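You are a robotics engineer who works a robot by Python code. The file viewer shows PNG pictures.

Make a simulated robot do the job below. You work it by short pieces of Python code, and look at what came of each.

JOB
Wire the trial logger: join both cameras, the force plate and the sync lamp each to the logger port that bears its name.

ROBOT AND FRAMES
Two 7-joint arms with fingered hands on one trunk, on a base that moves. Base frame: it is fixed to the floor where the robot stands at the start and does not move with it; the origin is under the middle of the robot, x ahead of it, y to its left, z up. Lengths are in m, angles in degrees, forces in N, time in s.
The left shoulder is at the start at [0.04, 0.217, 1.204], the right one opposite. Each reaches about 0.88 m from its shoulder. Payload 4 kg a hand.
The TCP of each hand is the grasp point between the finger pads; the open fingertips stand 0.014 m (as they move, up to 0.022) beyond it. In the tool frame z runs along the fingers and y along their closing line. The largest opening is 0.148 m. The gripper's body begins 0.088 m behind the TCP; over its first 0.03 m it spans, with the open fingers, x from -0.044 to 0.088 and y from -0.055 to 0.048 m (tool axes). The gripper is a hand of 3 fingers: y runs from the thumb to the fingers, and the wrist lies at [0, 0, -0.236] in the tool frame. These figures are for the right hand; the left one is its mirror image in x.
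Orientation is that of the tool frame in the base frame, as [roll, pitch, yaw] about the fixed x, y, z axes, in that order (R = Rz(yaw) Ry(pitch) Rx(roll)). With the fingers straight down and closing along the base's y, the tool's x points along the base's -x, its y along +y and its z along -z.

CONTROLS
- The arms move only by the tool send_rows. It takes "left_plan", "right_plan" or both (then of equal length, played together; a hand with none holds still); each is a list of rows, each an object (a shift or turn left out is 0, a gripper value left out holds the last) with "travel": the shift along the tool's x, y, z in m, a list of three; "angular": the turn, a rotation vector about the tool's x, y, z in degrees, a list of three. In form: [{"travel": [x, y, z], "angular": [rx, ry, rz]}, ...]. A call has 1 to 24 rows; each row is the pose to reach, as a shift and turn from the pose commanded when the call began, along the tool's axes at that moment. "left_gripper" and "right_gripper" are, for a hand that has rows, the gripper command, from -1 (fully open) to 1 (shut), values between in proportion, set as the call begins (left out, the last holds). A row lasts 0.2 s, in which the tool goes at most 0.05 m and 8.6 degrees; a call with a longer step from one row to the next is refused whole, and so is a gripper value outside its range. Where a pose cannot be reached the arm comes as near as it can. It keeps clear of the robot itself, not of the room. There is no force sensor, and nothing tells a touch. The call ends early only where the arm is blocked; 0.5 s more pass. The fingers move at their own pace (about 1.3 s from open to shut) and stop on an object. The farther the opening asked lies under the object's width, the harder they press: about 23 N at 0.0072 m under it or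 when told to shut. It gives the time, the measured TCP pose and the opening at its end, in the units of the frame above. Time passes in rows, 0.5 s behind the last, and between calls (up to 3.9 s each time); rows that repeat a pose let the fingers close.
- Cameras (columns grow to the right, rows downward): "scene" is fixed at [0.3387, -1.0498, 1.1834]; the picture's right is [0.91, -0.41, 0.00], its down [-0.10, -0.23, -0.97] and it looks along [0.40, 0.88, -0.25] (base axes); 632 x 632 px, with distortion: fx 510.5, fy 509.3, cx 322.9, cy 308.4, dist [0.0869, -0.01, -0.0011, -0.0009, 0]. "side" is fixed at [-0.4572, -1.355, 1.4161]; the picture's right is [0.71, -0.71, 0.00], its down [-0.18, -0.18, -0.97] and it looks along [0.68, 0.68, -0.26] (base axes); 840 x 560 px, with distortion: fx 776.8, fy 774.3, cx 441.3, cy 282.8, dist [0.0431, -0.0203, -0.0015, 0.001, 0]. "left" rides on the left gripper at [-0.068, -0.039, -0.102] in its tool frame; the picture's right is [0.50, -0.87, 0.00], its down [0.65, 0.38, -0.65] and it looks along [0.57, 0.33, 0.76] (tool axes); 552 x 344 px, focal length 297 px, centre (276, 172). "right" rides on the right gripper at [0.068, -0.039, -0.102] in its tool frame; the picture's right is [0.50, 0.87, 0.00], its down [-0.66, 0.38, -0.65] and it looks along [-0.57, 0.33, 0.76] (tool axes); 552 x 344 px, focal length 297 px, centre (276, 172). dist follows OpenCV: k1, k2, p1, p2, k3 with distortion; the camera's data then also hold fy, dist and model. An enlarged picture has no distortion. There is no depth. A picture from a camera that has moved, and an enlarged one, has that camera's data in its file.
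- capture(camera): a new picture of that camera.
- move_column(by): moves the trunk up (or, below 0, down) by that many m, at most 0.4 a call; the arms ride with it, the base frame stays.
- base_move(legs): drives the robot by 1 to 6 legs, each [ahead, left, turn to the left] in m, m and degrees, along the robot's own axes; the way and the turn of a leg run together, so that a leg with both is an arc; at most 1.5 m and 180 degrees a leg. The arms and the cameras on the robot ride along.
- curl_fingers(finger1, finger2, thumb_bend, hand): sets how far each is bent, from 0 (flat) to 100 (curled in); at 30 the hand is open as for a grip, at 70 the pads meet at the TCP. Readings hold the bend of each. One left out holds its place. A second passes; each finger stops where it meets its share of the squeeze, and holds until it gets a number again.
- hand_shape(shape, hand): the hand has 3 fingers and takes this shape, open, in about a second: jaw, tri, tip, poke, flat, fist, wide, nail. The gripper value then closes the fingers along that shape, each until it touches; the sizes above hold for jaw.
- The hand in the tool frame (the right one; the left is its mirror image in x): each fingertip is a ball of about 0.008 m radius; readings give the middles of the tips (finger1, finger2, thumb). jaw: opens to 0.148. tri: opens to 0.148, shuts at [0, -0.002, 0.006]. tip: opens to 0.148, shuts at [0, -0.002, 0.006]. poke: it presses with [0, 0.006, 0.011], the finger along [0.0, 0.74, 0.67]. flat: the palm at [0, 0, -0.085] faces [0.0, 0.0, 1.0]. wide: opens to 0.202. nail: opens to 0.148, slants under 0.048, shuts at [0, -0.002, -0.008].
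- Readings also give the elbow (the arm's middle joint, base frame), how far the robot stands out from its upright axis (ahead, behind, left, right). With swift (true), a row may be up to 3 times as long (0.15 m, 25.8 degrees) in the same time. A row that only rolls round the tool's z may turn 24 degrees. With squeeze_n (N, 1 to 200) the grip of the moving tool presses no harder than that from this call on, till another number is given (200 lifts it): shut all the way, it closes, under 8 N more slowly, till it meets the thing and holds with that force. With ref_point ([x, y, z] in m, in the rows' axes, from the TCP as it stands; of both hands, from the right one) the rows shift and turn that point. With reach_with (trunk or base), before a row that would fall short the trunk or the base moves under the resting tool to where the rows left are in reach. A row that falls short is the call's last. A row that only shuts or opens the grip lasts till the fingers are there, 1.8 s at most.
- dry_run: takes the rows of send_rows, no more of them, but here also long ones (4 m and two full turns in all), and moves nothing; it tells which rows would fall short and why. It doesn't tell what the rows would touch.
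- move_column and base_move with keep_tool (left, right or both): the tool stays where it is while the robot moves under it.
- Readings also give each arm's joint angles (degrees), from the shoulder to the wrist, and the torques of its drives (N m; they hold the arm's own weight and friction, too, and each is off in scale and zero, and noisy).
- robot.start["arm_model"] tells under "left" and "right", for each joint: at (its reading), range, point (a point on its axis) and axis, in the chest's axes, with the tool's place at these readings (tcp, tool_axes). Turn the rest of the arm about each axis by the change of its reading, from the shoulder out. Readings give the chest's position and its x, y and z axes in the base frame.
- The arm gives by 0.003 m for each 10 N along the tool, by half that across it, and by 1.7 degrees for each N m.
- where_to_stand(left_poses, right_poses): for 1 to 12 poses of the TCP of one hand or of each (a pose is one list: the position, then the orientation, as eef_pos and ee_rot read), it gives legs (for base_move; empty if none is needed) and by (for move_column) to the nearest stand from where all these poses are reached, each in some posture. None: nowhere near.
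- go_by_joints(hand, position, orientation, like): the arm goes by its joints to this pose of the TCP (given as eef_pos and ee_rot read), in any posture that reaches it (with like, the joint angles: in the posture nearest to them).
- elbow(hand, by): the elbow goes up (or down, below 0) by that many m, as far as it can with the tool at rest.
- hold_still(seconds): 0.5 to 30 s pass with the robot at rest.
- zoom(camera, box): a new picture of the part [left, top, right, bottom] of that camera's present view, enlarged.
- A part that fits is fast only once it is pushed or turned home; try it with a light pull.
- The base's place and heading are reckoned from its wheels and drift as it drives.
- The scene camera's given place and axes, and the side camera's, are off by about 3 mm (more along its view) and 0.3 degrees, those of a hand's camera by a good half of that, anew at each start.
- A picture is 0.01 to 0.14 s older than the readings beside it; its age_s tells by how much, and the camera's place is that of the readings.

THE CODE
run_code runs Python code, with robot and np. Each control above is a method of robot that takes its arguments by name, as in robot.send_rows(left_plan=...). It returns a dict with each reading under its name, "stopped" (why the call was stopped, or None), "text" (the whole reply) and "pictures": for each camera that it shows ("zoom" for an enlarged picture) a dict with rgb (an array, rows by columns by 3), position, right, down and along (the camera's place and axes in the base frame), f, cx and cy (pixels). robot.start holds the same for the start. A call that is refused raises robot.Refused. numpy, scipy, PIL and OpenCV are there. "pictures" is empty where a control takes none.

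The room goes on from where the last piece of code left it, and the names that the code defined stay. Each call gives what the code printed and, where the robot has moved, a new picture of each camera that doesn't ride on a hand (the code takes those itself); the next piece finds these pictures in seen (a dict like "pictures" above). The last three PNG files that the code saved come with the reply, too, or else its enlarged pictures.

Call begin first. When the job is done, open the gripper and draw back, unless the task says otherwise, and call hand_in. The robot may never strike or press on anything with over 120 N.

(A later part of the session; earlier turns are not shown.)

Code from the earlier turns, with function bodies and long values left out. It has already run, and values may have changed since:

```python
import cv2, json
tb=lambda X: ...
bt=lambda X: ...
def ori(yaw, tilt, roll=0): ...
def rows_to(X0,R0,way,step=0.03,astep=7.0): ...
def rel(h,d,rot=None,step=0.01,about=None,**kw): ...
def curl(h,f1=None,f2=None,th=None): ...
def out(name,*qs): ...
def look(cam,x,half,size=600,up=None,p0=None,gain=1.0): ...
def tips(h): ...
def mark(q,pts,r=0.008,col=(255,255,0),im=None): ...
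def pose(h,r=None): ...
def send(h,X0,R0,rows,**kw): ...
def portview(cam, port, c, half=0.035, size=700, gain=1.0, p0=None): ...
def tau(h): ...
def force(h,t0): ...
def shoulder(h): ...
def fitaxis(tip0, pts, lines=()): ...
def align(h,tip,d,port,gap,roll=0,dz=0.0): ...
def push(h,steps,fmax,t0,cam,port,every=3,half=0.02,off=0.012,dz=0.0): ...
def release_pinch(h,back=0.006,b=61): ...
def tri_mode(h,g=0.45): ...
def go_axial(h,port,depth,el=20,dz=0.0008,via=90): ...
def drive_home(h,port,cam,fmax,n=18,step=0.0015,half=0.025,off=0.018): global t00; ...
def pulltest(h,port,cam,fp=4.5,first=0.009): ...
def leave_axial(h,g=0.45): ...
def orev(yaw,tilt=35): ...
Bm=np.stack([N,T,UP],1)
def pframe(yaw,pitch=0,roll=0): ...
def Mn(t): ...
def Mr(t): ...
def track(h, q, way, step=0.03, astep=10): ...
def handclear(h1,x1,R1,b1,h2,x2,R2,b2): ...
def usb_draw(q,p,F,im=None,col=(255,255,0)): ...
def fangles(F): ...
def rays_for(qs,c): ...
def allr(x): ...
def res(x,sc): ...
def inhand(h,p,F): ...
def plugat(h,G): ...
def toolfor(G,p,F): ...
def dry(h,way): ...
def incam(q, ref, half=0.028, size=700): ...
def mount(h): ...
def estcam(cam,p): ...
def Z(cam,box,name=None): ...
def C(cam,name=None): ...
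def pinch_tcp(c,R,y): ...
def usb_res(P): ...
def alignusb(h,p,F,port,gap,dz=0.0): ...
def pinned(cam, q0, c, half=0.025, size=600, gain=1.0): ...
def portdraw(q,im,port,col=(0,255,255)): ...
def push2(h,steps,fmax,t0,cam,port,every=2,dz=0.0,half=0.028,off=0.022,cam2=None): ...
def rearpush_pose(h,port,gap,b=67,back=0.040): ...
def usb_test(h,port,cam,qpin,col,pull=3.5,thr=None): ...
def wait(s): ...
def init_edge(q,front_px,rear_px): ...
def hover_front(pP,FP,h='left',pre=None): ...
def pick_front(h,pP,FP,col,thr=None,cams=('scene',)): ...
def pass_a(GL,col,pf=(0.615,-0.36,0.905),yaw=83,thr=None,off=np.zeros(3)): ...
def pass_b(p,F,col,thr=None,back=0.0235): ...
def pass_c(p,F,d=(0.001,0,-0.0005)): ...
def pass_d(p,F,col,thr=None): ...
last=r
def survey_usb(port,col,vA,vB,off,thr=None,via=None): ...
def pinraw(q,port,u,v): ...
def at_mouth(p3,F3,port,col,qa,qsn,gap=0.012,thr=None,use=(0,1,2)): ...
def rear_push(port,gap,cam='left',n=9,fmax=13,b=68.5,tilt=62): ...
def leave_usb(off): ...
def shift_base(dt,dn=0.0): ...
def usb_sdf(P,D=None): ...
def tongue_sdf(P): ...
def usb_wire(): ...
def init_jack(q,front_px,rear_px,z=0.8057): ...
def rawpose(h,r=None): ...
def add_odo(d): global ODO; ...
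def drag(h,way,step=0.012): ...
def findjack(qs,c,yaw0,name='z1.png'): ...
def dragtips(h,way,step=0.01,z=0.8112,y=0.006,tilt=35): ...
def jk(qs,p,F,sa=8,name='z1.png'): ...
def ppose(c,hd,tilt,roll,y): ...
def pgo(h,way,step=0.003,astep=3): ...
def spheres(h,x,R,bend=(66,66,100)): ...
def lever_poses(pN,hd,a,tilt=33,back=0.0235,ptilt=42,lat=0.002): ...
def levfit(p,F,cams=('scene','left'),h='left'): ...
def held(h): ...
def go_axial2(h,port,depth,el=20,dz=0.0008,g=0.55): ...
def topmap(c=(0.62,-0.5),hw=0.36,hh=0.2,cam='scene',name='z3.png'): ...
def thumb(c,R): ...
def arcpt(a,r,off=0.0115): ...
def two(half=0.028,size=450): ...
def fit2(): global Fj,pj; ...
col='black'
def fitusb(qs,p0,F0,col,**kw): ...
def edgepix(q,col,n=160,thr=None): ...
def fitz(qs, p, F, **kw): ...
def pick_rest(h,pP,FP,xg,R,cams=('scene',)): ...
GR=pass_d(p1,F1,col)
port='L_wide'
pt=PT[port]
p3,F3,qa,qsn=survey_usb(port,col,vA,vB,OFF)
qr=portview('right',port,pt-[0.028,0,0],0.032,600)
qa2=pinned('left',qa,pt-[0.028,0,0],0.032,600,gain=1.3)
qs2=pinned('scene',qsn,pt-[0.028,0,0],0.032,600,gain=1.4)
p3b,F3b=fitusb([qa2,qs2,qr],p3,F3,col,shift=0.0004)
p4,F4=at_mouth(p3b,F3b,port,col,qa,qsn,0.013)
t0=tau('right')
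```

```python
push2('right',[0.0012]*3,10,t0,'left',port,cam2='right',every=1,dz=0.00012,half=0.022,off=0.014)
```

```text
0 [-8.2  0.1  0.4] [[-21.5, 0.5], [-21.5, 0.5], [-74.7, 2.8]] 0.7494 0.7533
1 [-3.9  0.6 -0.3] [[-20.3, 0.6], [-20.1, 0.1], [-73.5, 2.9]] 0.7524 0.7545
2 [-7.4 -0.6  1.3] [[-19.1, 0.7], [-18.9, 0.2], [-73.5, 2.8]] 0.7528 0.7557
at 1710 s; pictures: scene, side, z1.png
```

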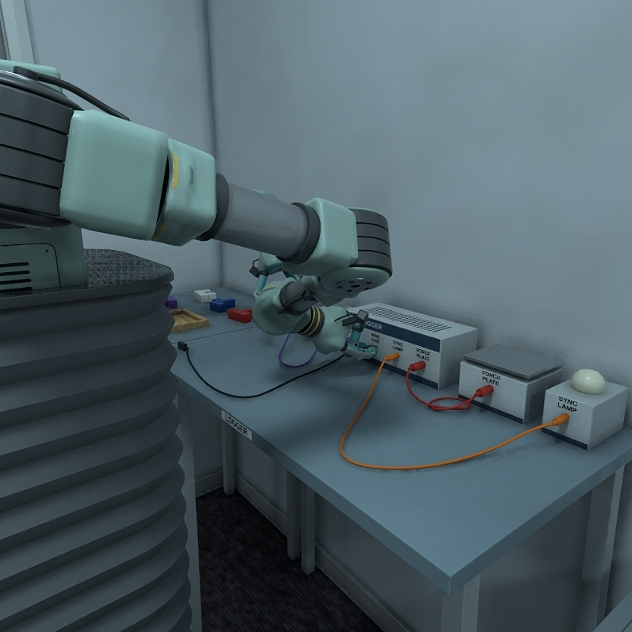

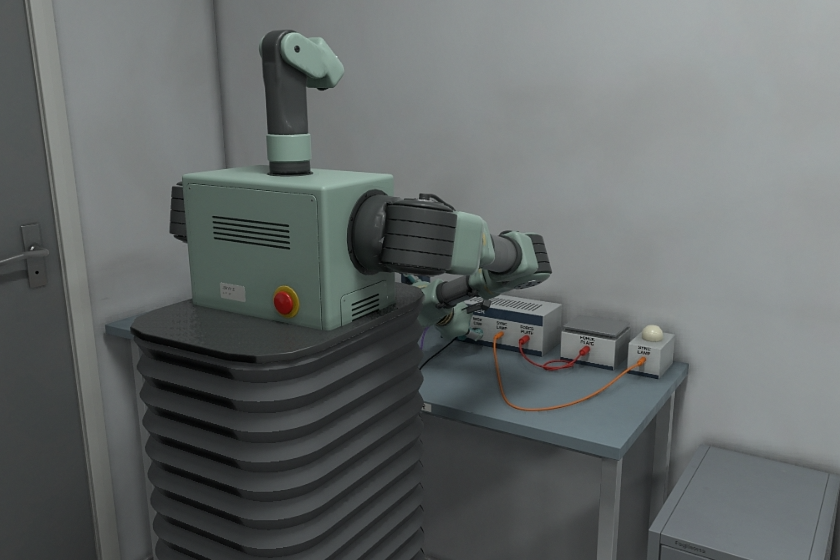

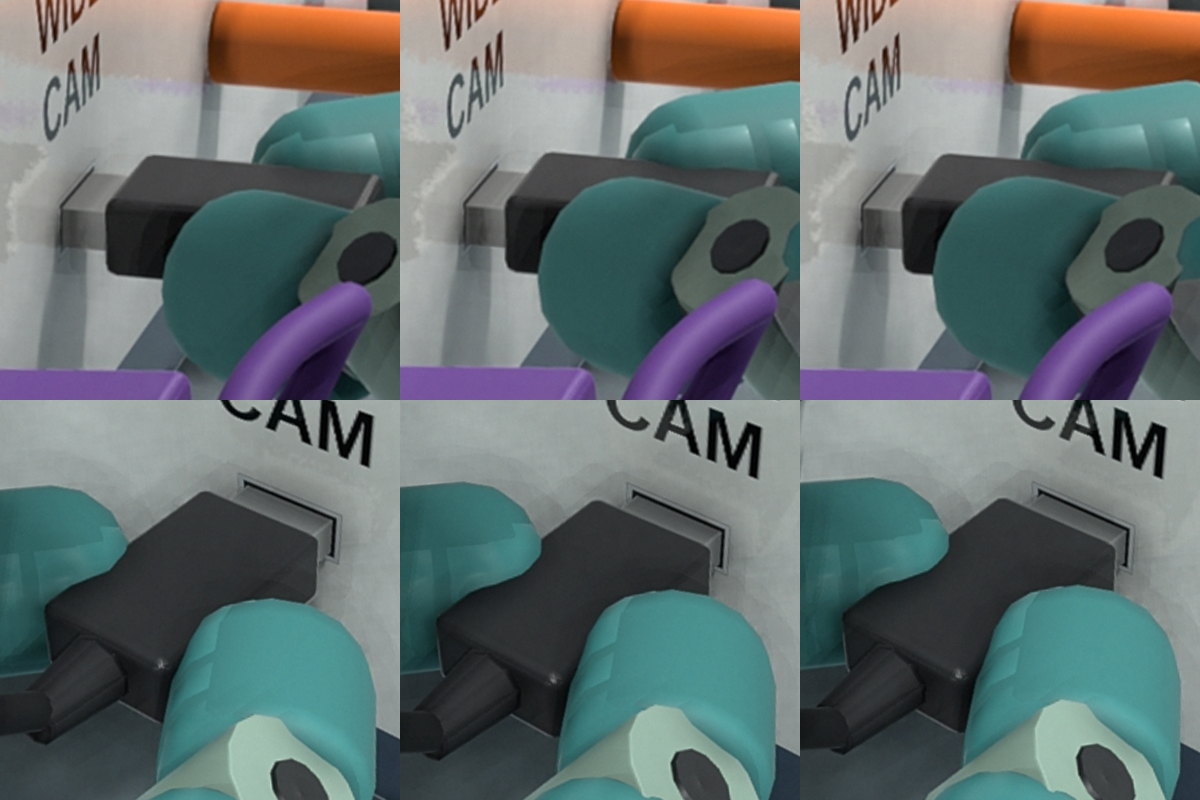

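```python
rel('right',[-0.0028,0,0]); print(force('right',t0)); curl('right',62,62); wait(0.4); rel('right',[-0.006,0,0],step=0.003)
def fit3(gap):
    c=pt-[0.016,0,0]; qq=[pinned('left',qa,c,0.028,gain=1.3),pinned('scene',qsn,c,0.028,gain=1.4),look('right',c,0.028,600,gain=1.3)]
    p,F=fitusb(qq,pt-[gap,0,0],Bm,col,shift=0.0003,srch=0.0024,wts=[1,1,0.25]); print('gap',((pt-p)*1000).round(1)); return p,F
p5,F5=fit3(0.0045)
```

```text
[ 0.   1.8 -1.6]
face [ 0.7756 -0.3883  0.8404] ypr [1.9, 0.3, -0.6] inl [109, 138, 225] shifts [ 0.  -0.2 -0.2 -0.   0.5  0.2]
gap [ 5.1  0.2 -0.2]
at 1714 s; pictures: scene, side, z1.png
```

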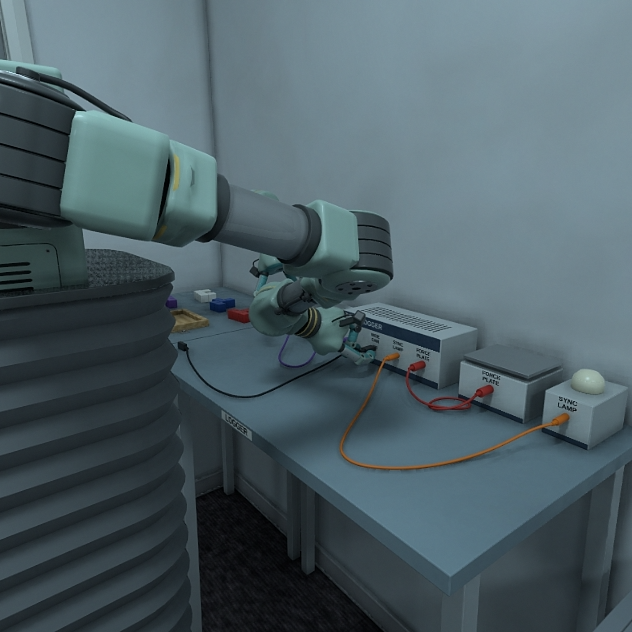

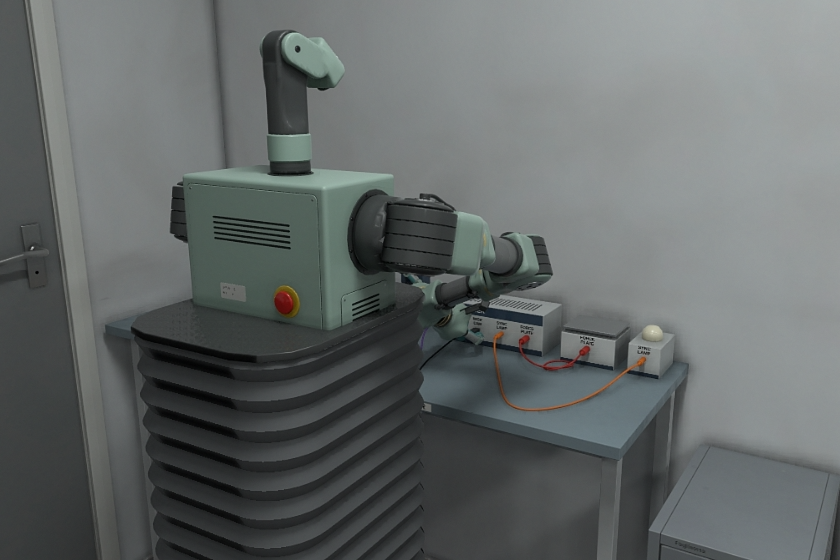

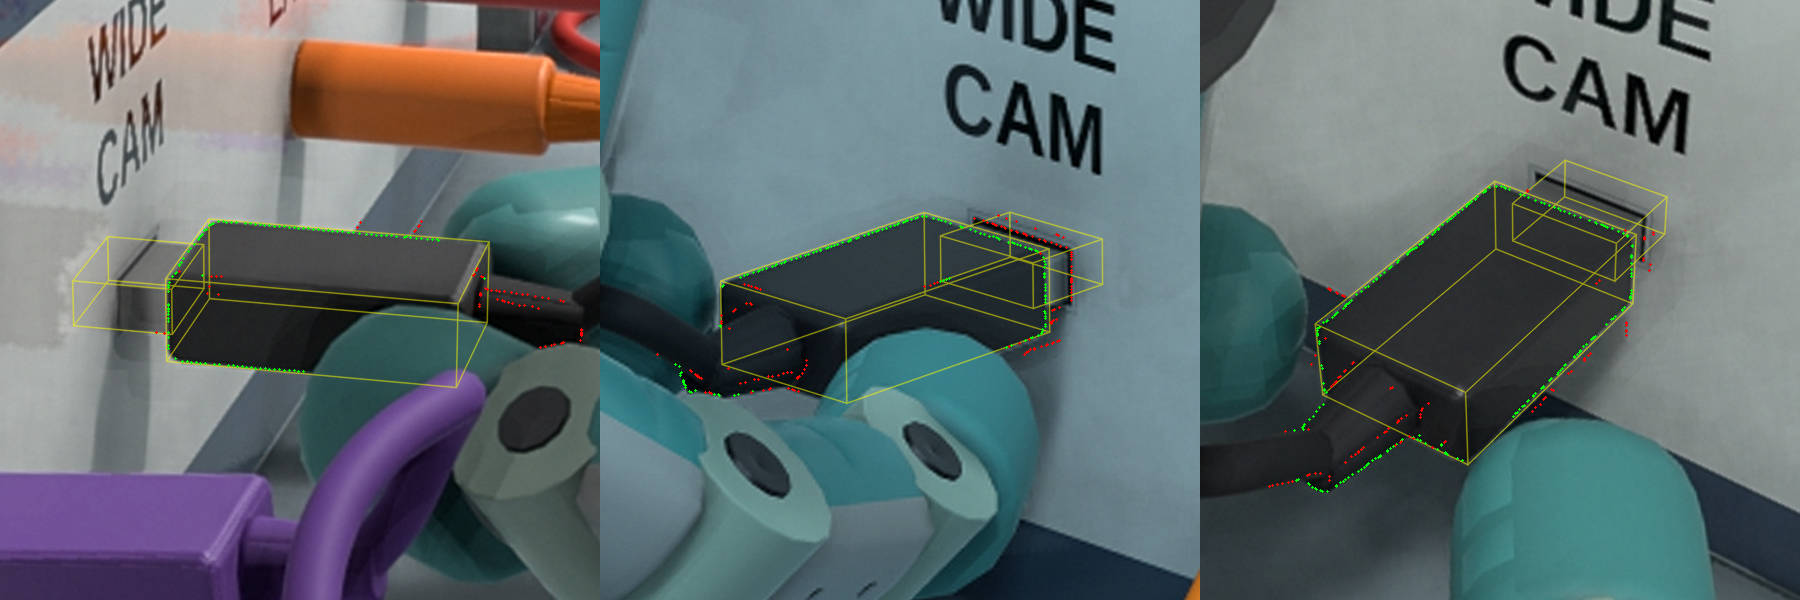

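```python
c=pt-[0.05,-0.01,0.005]
out('z1.png',look('left',c,0.06,600,gain=1.4),look('scene',c,0.06,600,gain=1.5),look('right',c,0.05,600,gain=1.4))
out('z2.png',look('side',c,0.06,600,gain=1.4),cv2.resize(C('right')['rgb'],(963,600)))
```

```text
at 1714 s; pictures: z1.png, z2.png
```

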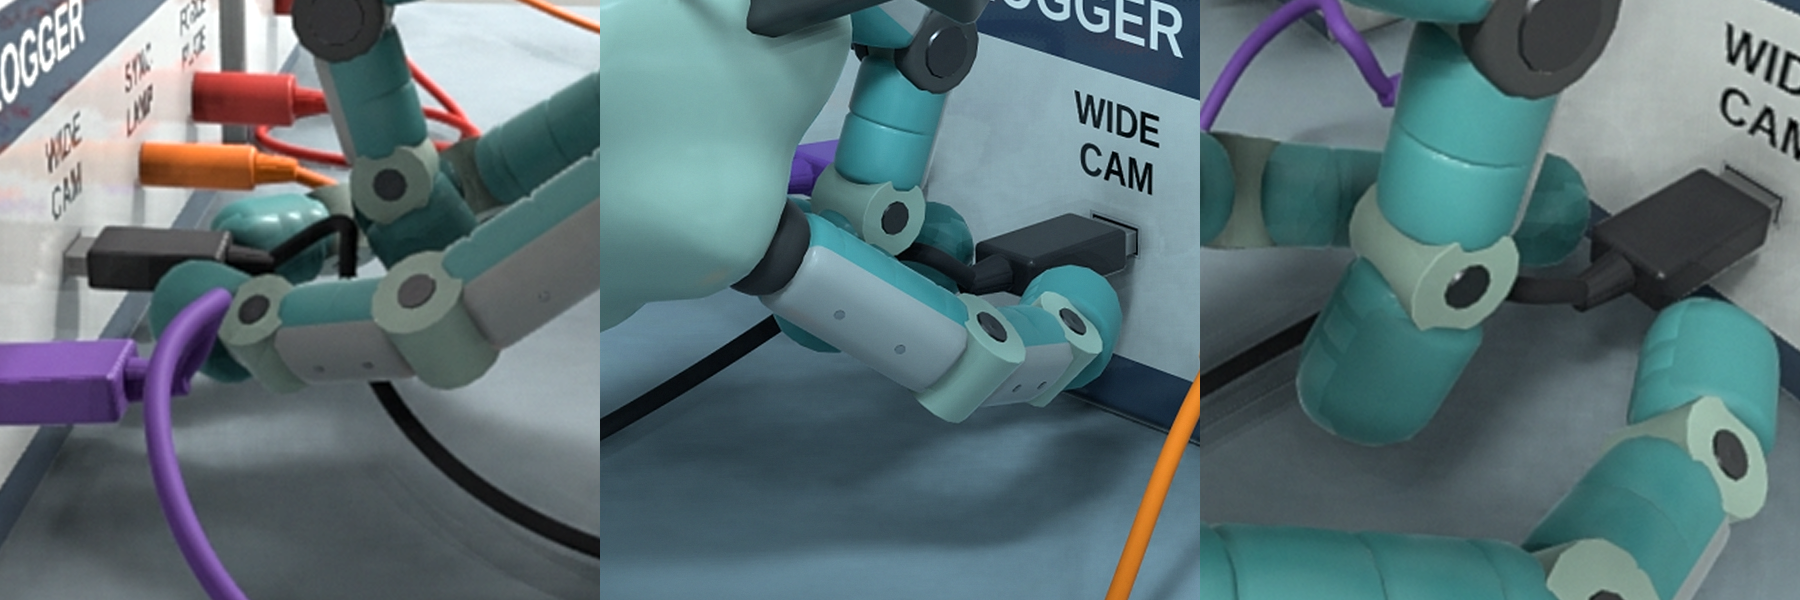

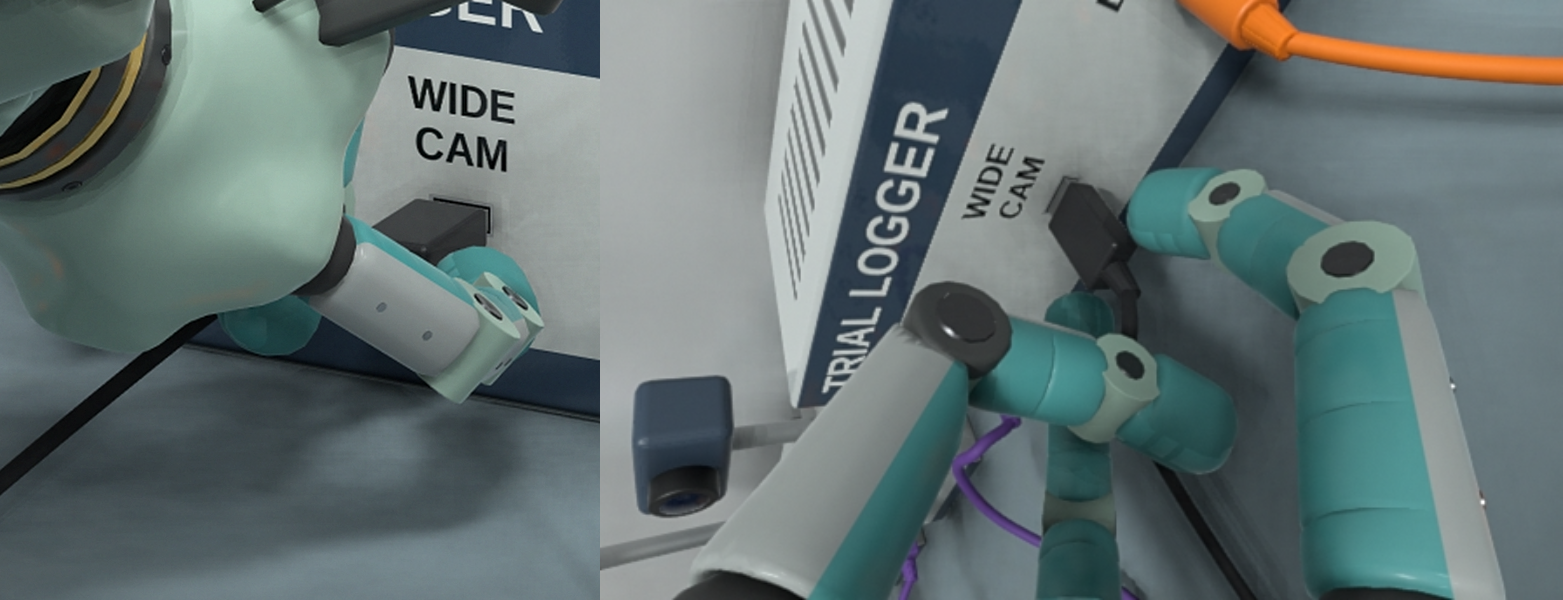

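```python
gap=0.0051; Rr=ori(180,-62); xr=pinch_tcp(pt-[gap+0.0375,0.0005,-0.0006],Rr,0.0053)
X0,R0=pose('right'); curl('right',61,61); send('right',X0,R0,rows_to(X0,R0,[(bt(xr),Rr)],0.004,3))
c=pt-[0.04,-0.005,0.002]
out('z1.png',look('left',c,0.05,600,gain=1.4),look('scene',c,0.05,600,gain=1.5),look('right',c,0.04,600,gain=1.4))
```

```text
at 1715 s; pictures: scene, side, z1.png
```

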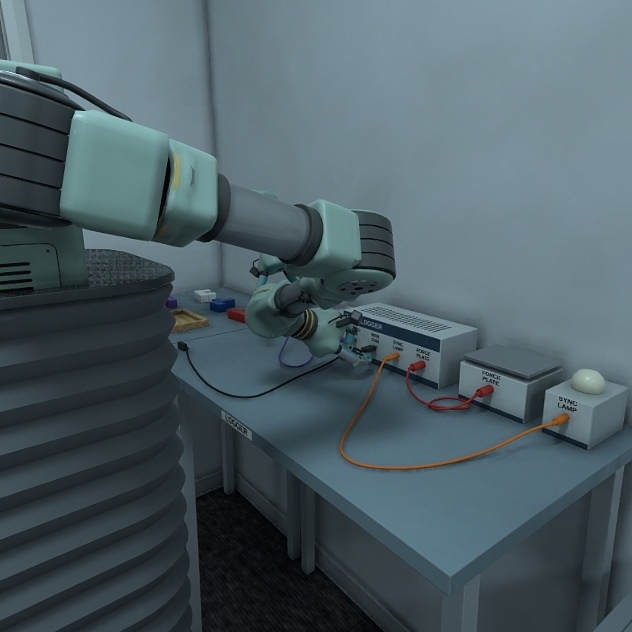

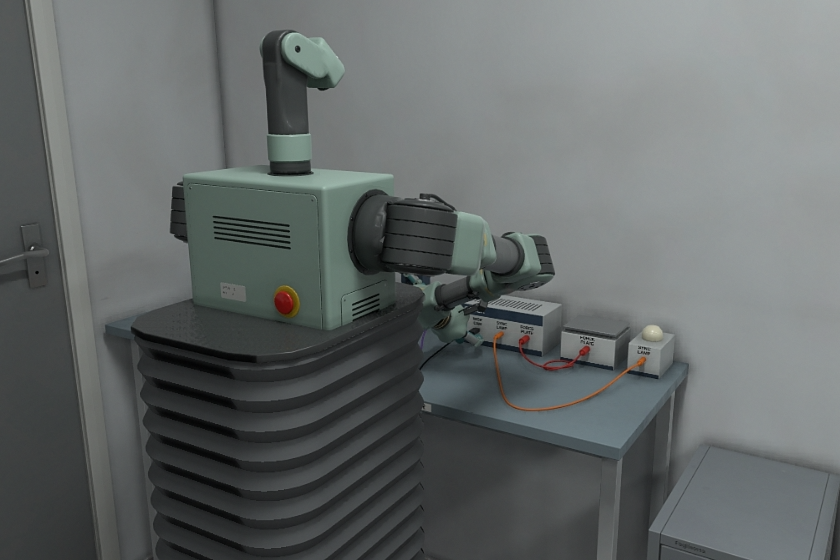

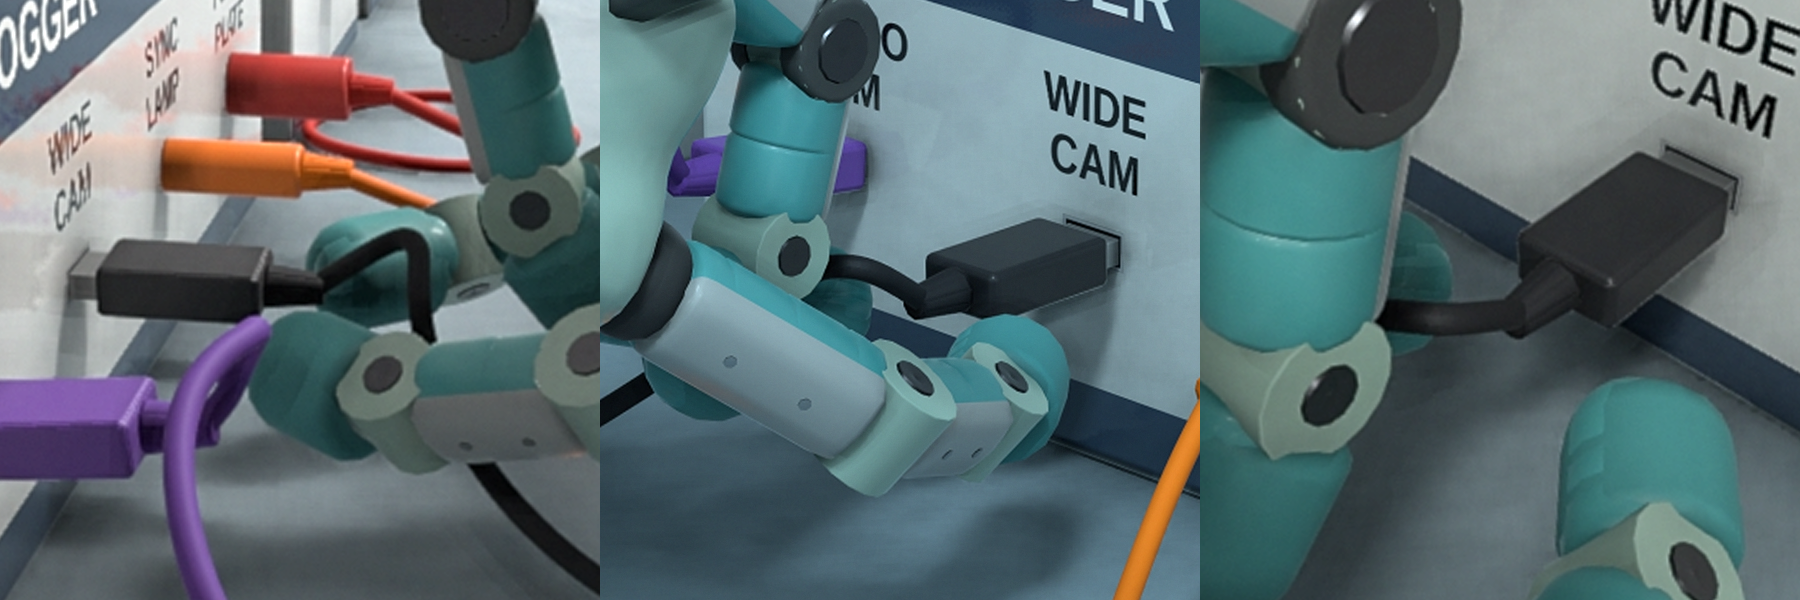

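```python
curl('right',68.5,68.5); wait(0.6); print(((tips('right')-pt)*1000).round(1).tolist())
rel('right',[0.001,0,0]); t0=tau('right')
push2('right',[0.0014]*9,13,t0,'left',port,cam2='right',every=2,dz=0.00015,half=0.025,off=0.018)
```

```text
[[-43.3, -10.3, -0.4], [-43.3, 9.6, 0.8], [-94.1, -0.5, 1.8]]
0 [ 0.4  0.4 -0.4] [[-42.3, -1.1], [-41.8, 1.7], [-91.4, 1.9]] 0.7386 0.7377
1 [-3.8 -0.5  0.3] [[-39.1, -1.9], [-39.0, -3.4], [-90.0, 2.1]] 0.7381 0.7391
2 [-5.7 -1.2  0.9] [[-37.9, 3.6], [-38.8, -0.1], [-88.7, 2.1]] 0.7373 0.7405
3 [-7.9 -1.6  0.9] [[-36.5, 4.4], [-37.4, 0.0], [-87.3, 2.2]] 0.7392 0.7419
4 [-10.2   1.6  -0.5] [[-34.3, -3.8], [-35.1, -1.8], [-86.5, 2.6]] 0.7377 0.7433
5 [-6.1 -0.5  1.3] [[-33.4, 1.1], [-35.7, -2.8], [-85.1, 2.7]] 0.743 0.7447
6 [ 0.3 -0.3 -0.7] [[-31.6, 0.1], [-32.9, -3.2], [-83.7, 2.9]] 0.7465 0.7461
7 [-2.  -0.2  2.2] [[-32.5, -3.6], [-27.2, 4.4], [-81.1, 2.1]] 0.7476 0.7475
8 [-1.1  1.   0.2] [[-24.9, 10.4], [-25.8, 4.6], [-79.7, 2.3]] 0.7489 0.7489
at 1727 s; pictures: scene, side, z1.png
```

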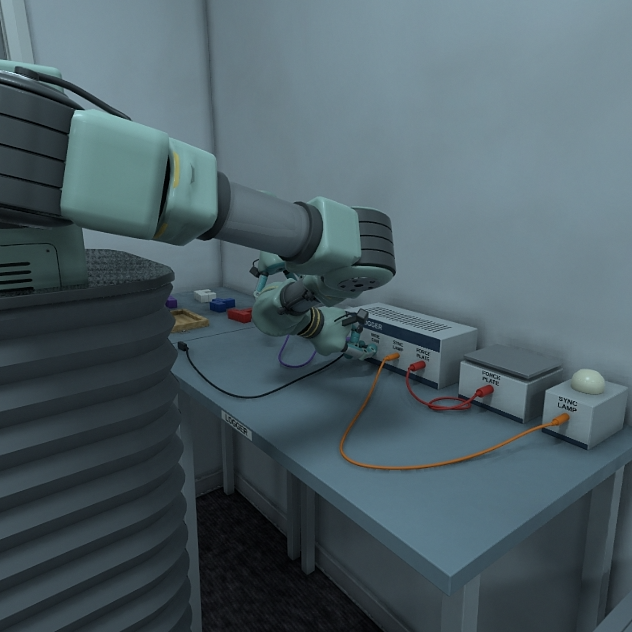

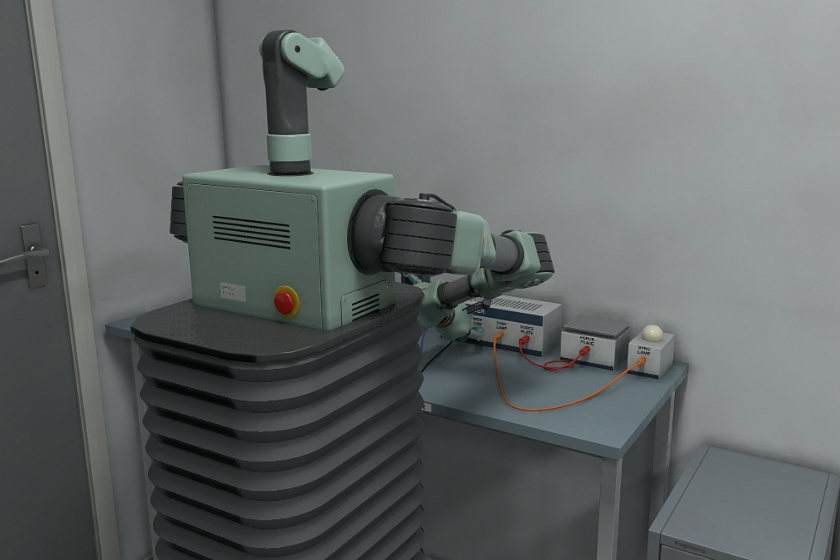

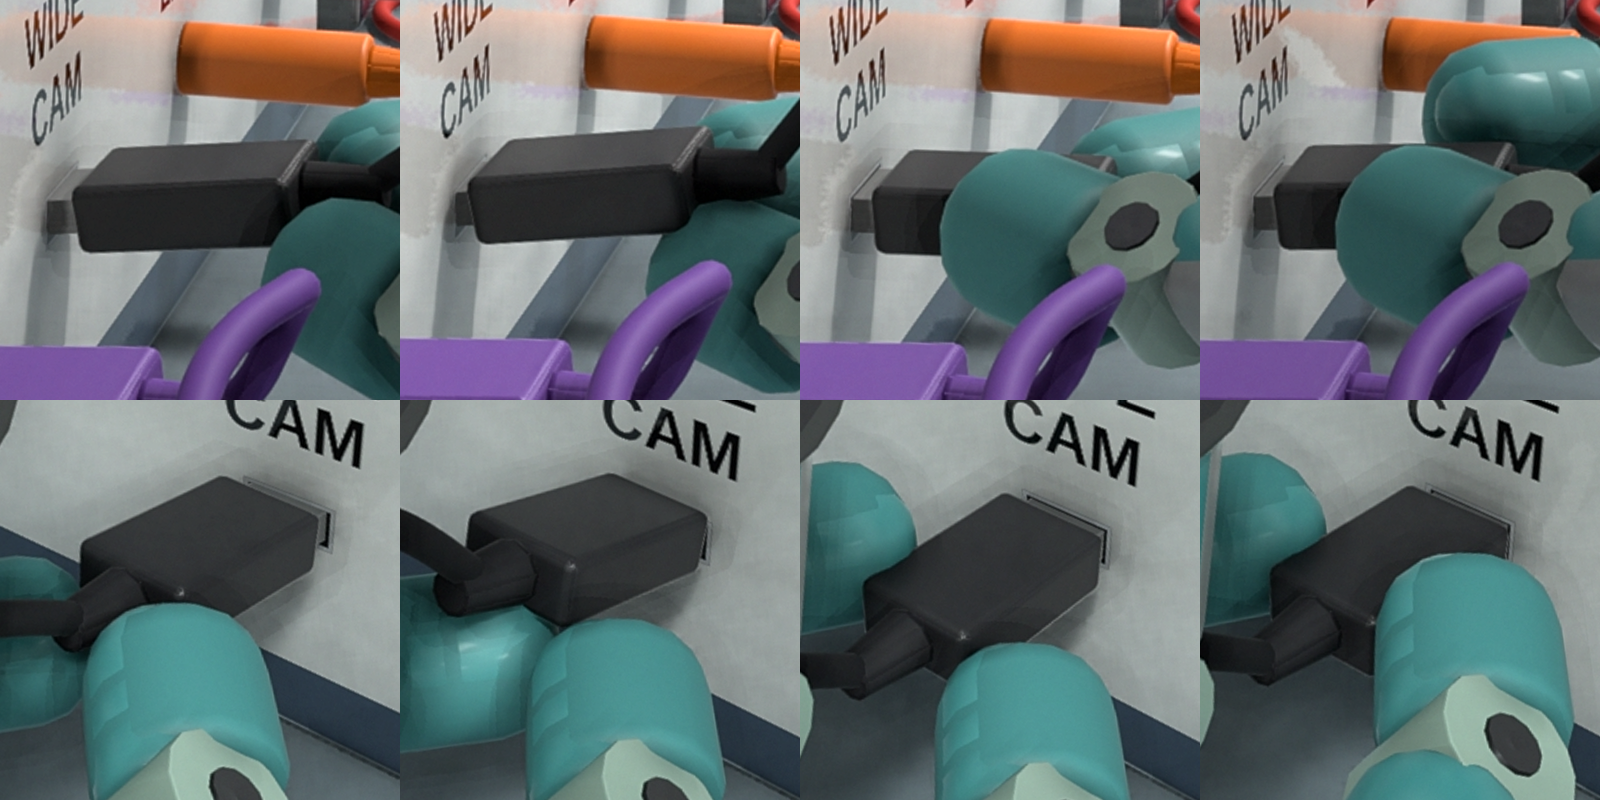

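```python
curl('right',60,60); wait(0.4); rel('right',[-0.0115,0,0],step=0.004); print(force('right',t0))
p5,F5=fit3(0.003)
```

```text
[-0.6 -0.9  1.6]
face [ 0.7776 -0.3882  0.8407] ypr [0.5, -1.1, 0.8] inl [161, 160, 203] shifts [-0.1  0.  -0.2 -0.1  1.3 -0.3]
gap [ 3.1  0.1 -0.5]
at 1730 s; pictures: scene, side, z1.png
```

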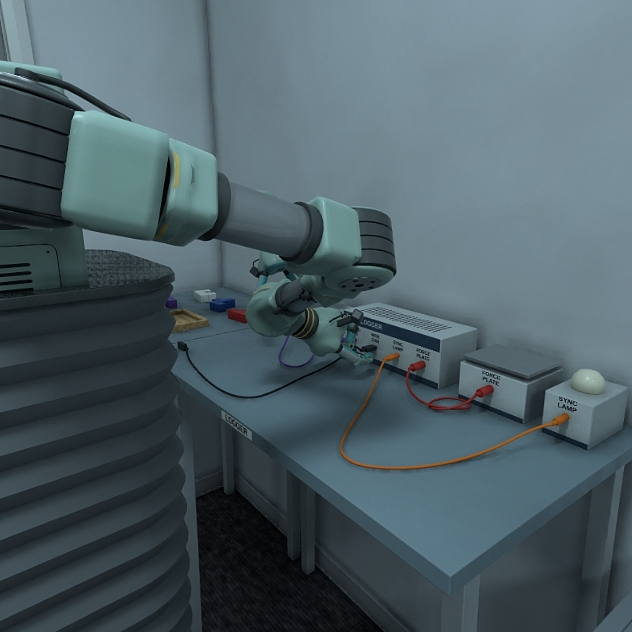

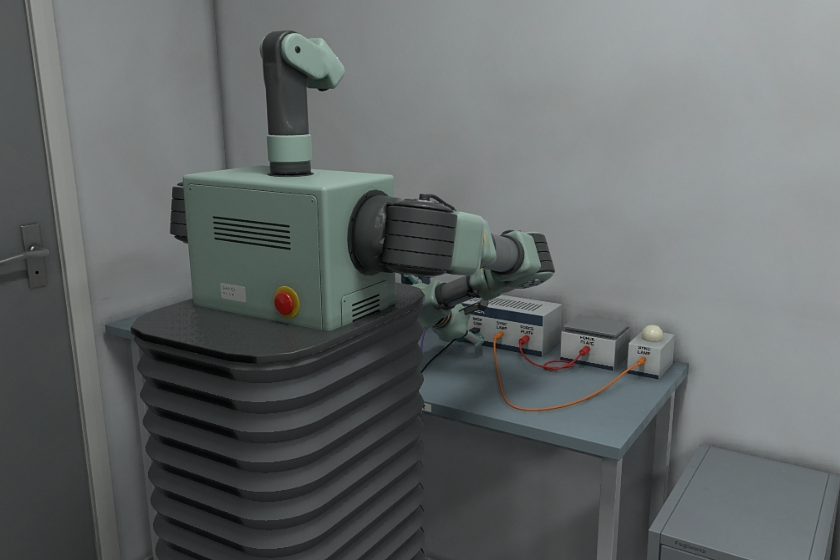

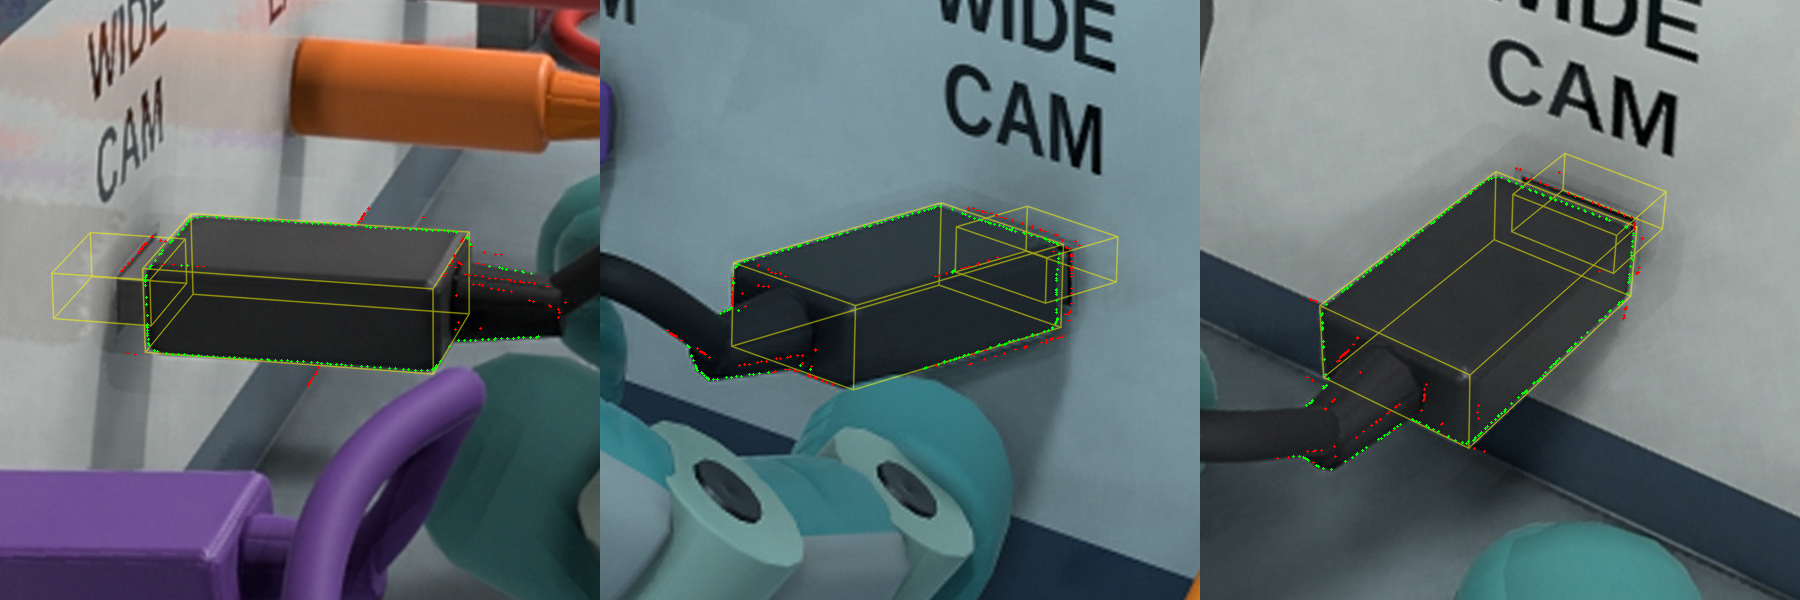

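```python
gap=0.0031; xr=pinch_tcp(pt-[gap+0.0385,0.0003,-0.0024],Rr,0.0053)
X0,R0=pose('right'); send('right',X0,R0,rows_to(X0,R0,[(bt(xr),Rr)],0.004,3)); print(tb(rawpose('right')[0])-xr)
curl('right',67.5,67.5); wait(0.6); print(((tips('right')-pt)*1000).round(1).tolist())
c=pt-[0.03,0,0]; qq=[pinned('left',qa,c,0.03,gain=1.4),pinned('scene',qsn,c,0.03,gain=1.4),look('right',c,0.03,600,gain=1.3)]
mk=[pt+[-0.0416,0.011,0],pt+[-0.0416,-0.011,0]]
out('z1.png',*[mark(q,mk,0.008) for q in qq])
```

```text
[ 0.0014 -0.0011  0.0017]
[[-42.4, -12.6, 1.1], [-41.7, 12.1, 0.7], [-93.3, -1.0, 4.3]]
at 1732 s; pictures: scene, side, z1.png
```

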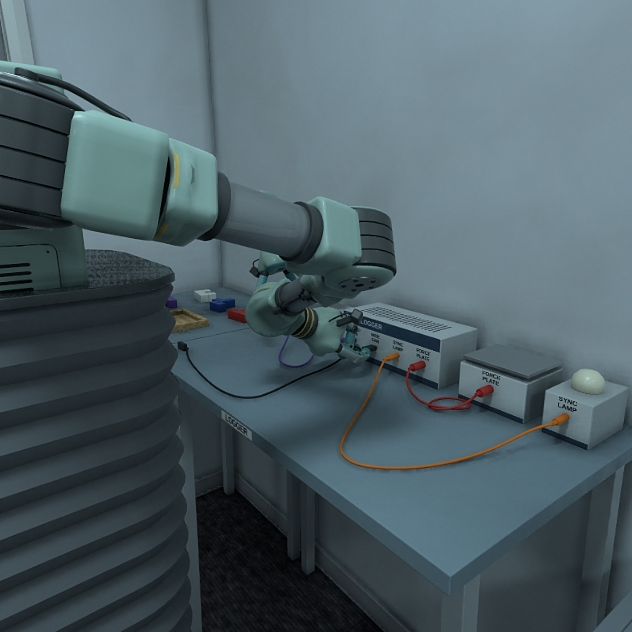

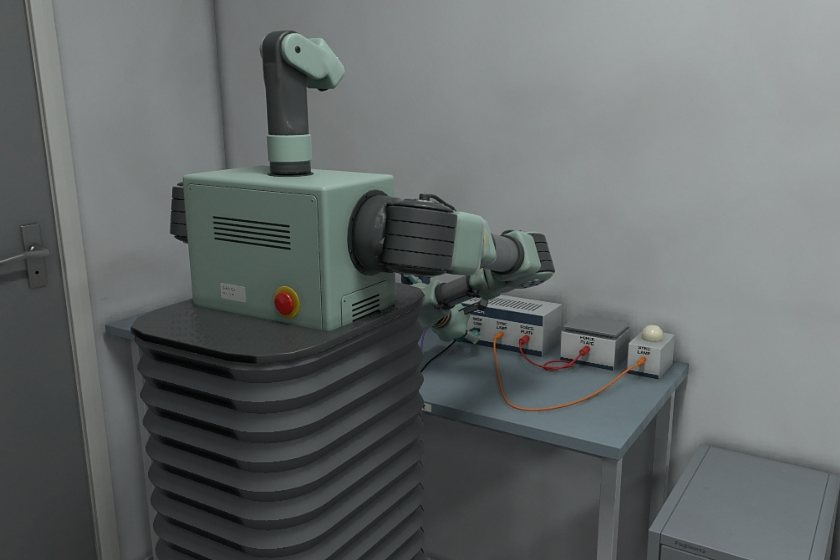

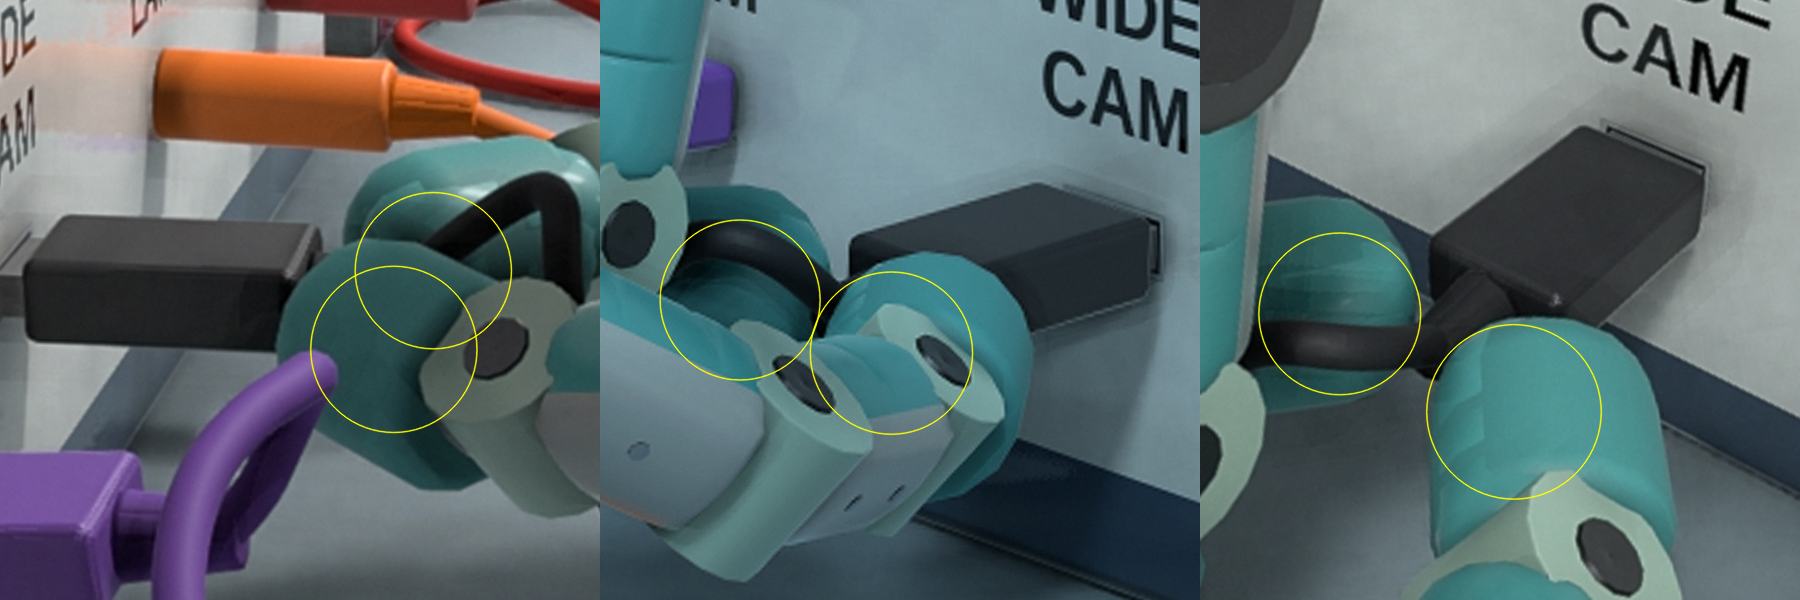

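```python
curl('right',68.6,68.6); wait(0.4); print(((tips('right')-pt)*1000).round(1).tolist(),last['right_bend']); t0=tau('right')
push2('right',[0.0014]*4,13,t0,'left',port,cam2='right',every=1,dz=0.0,half=0.025,off=0.018)
```

```text
[[-42.7, -11.4, 2.7], [-41.8, 9.9, 2.2], [-93.7, 0.3, 4.3]] [68.0, 68.0, 100.0]
0 [ 0.1  0.1 -0.2] [[-41.3, 2.7], [-40.4, 2.2], [-92.3, 4.3]] 0.7378 0.7377
1 [-1.5  0.9 -0.2] [[-39.9, 2.7], [-39.0, 2.2], [-88.6, 3.6]] 0.7393 0.7391
2 [-4.2  1.  -0.1] [[-37.8, 2.1], [-38.2, 3.0], [-87.2, 3.6]] 0.7392 0.7405
3 [-5.1  1.2  0.7] [[-36.5, 2.1], [-36.6, 0.9], [-86.9, 4.7]] 0.7391 0.7419
at 1738 s; pictures: scene, side, z1.png
```

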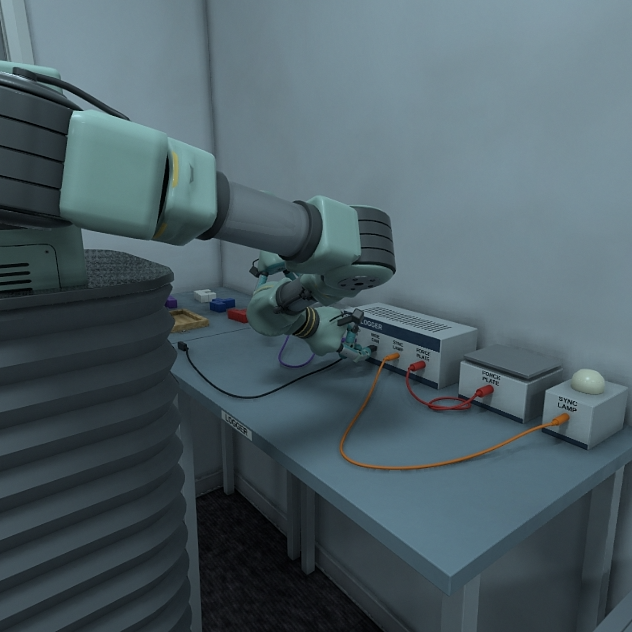

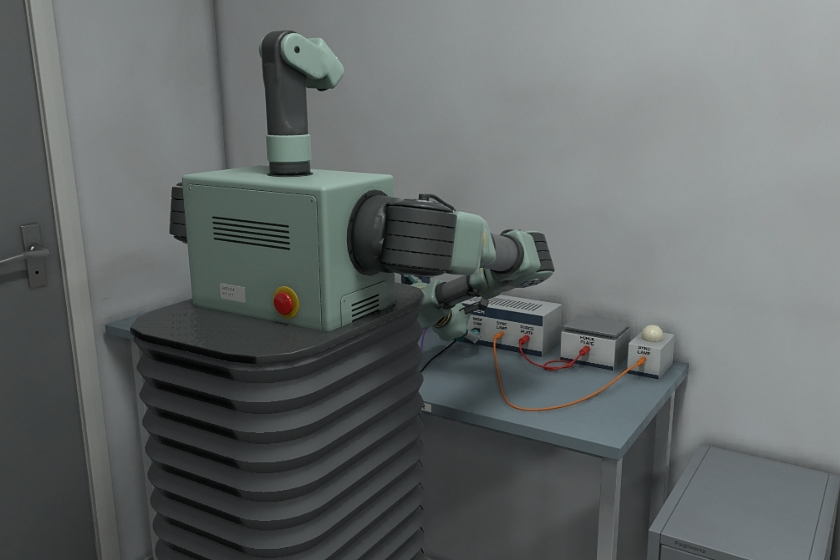

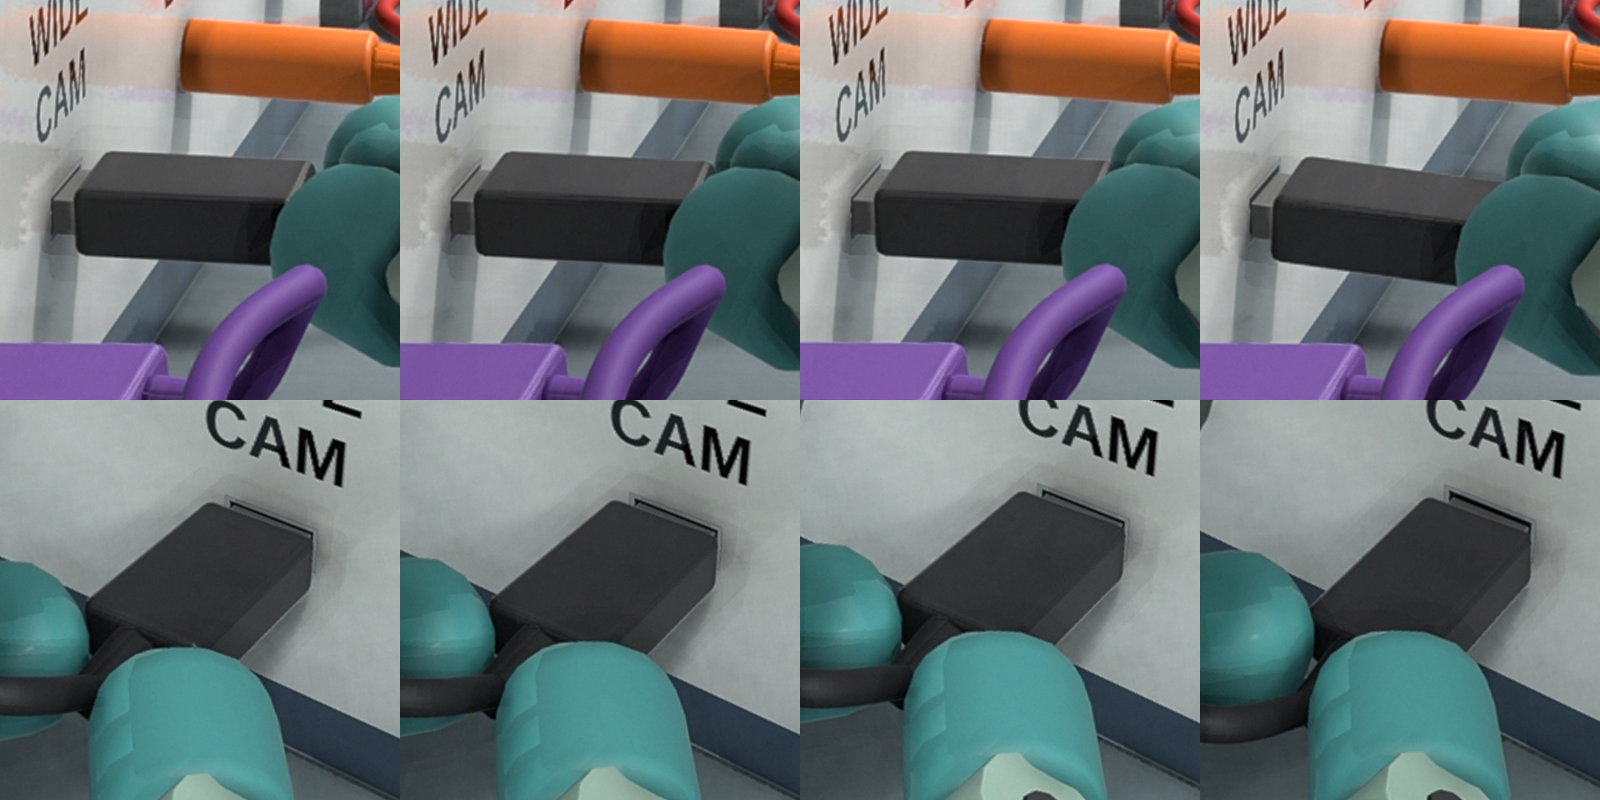

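```python
rel('right',[-0.005,0,0],step=0.003); wait(0.4); im0=pinned('left',qa,pt-[0.018,0,0],0.025,400,gain=1.4)
rel('right',[0,0,-0.0012]); p5,F5=fit3(0.003); print(((tips('right')-pt)*1000).round(1).tolist(),tb(rawpose('right')[0])-tb(pose('right')[0]))
```

```text
face [ 0.7795 -0.3881  0.8403] ypr [3.3, 0.9, 0.0] inl [143, 174, 169] shifts [ 0.6  0.2  0.1 -0.3  1.5 -0.5]
gap [ 1.2 -0.  -0.1]
[[-40.8, -11.0, 0.2], [-41.9, 9.9, 0.4], [-93.3, -0.3, 3.2]] [ 0.     -0.0006  0.0018]
at 1740 s; pictures: scene, side, z1.png
```

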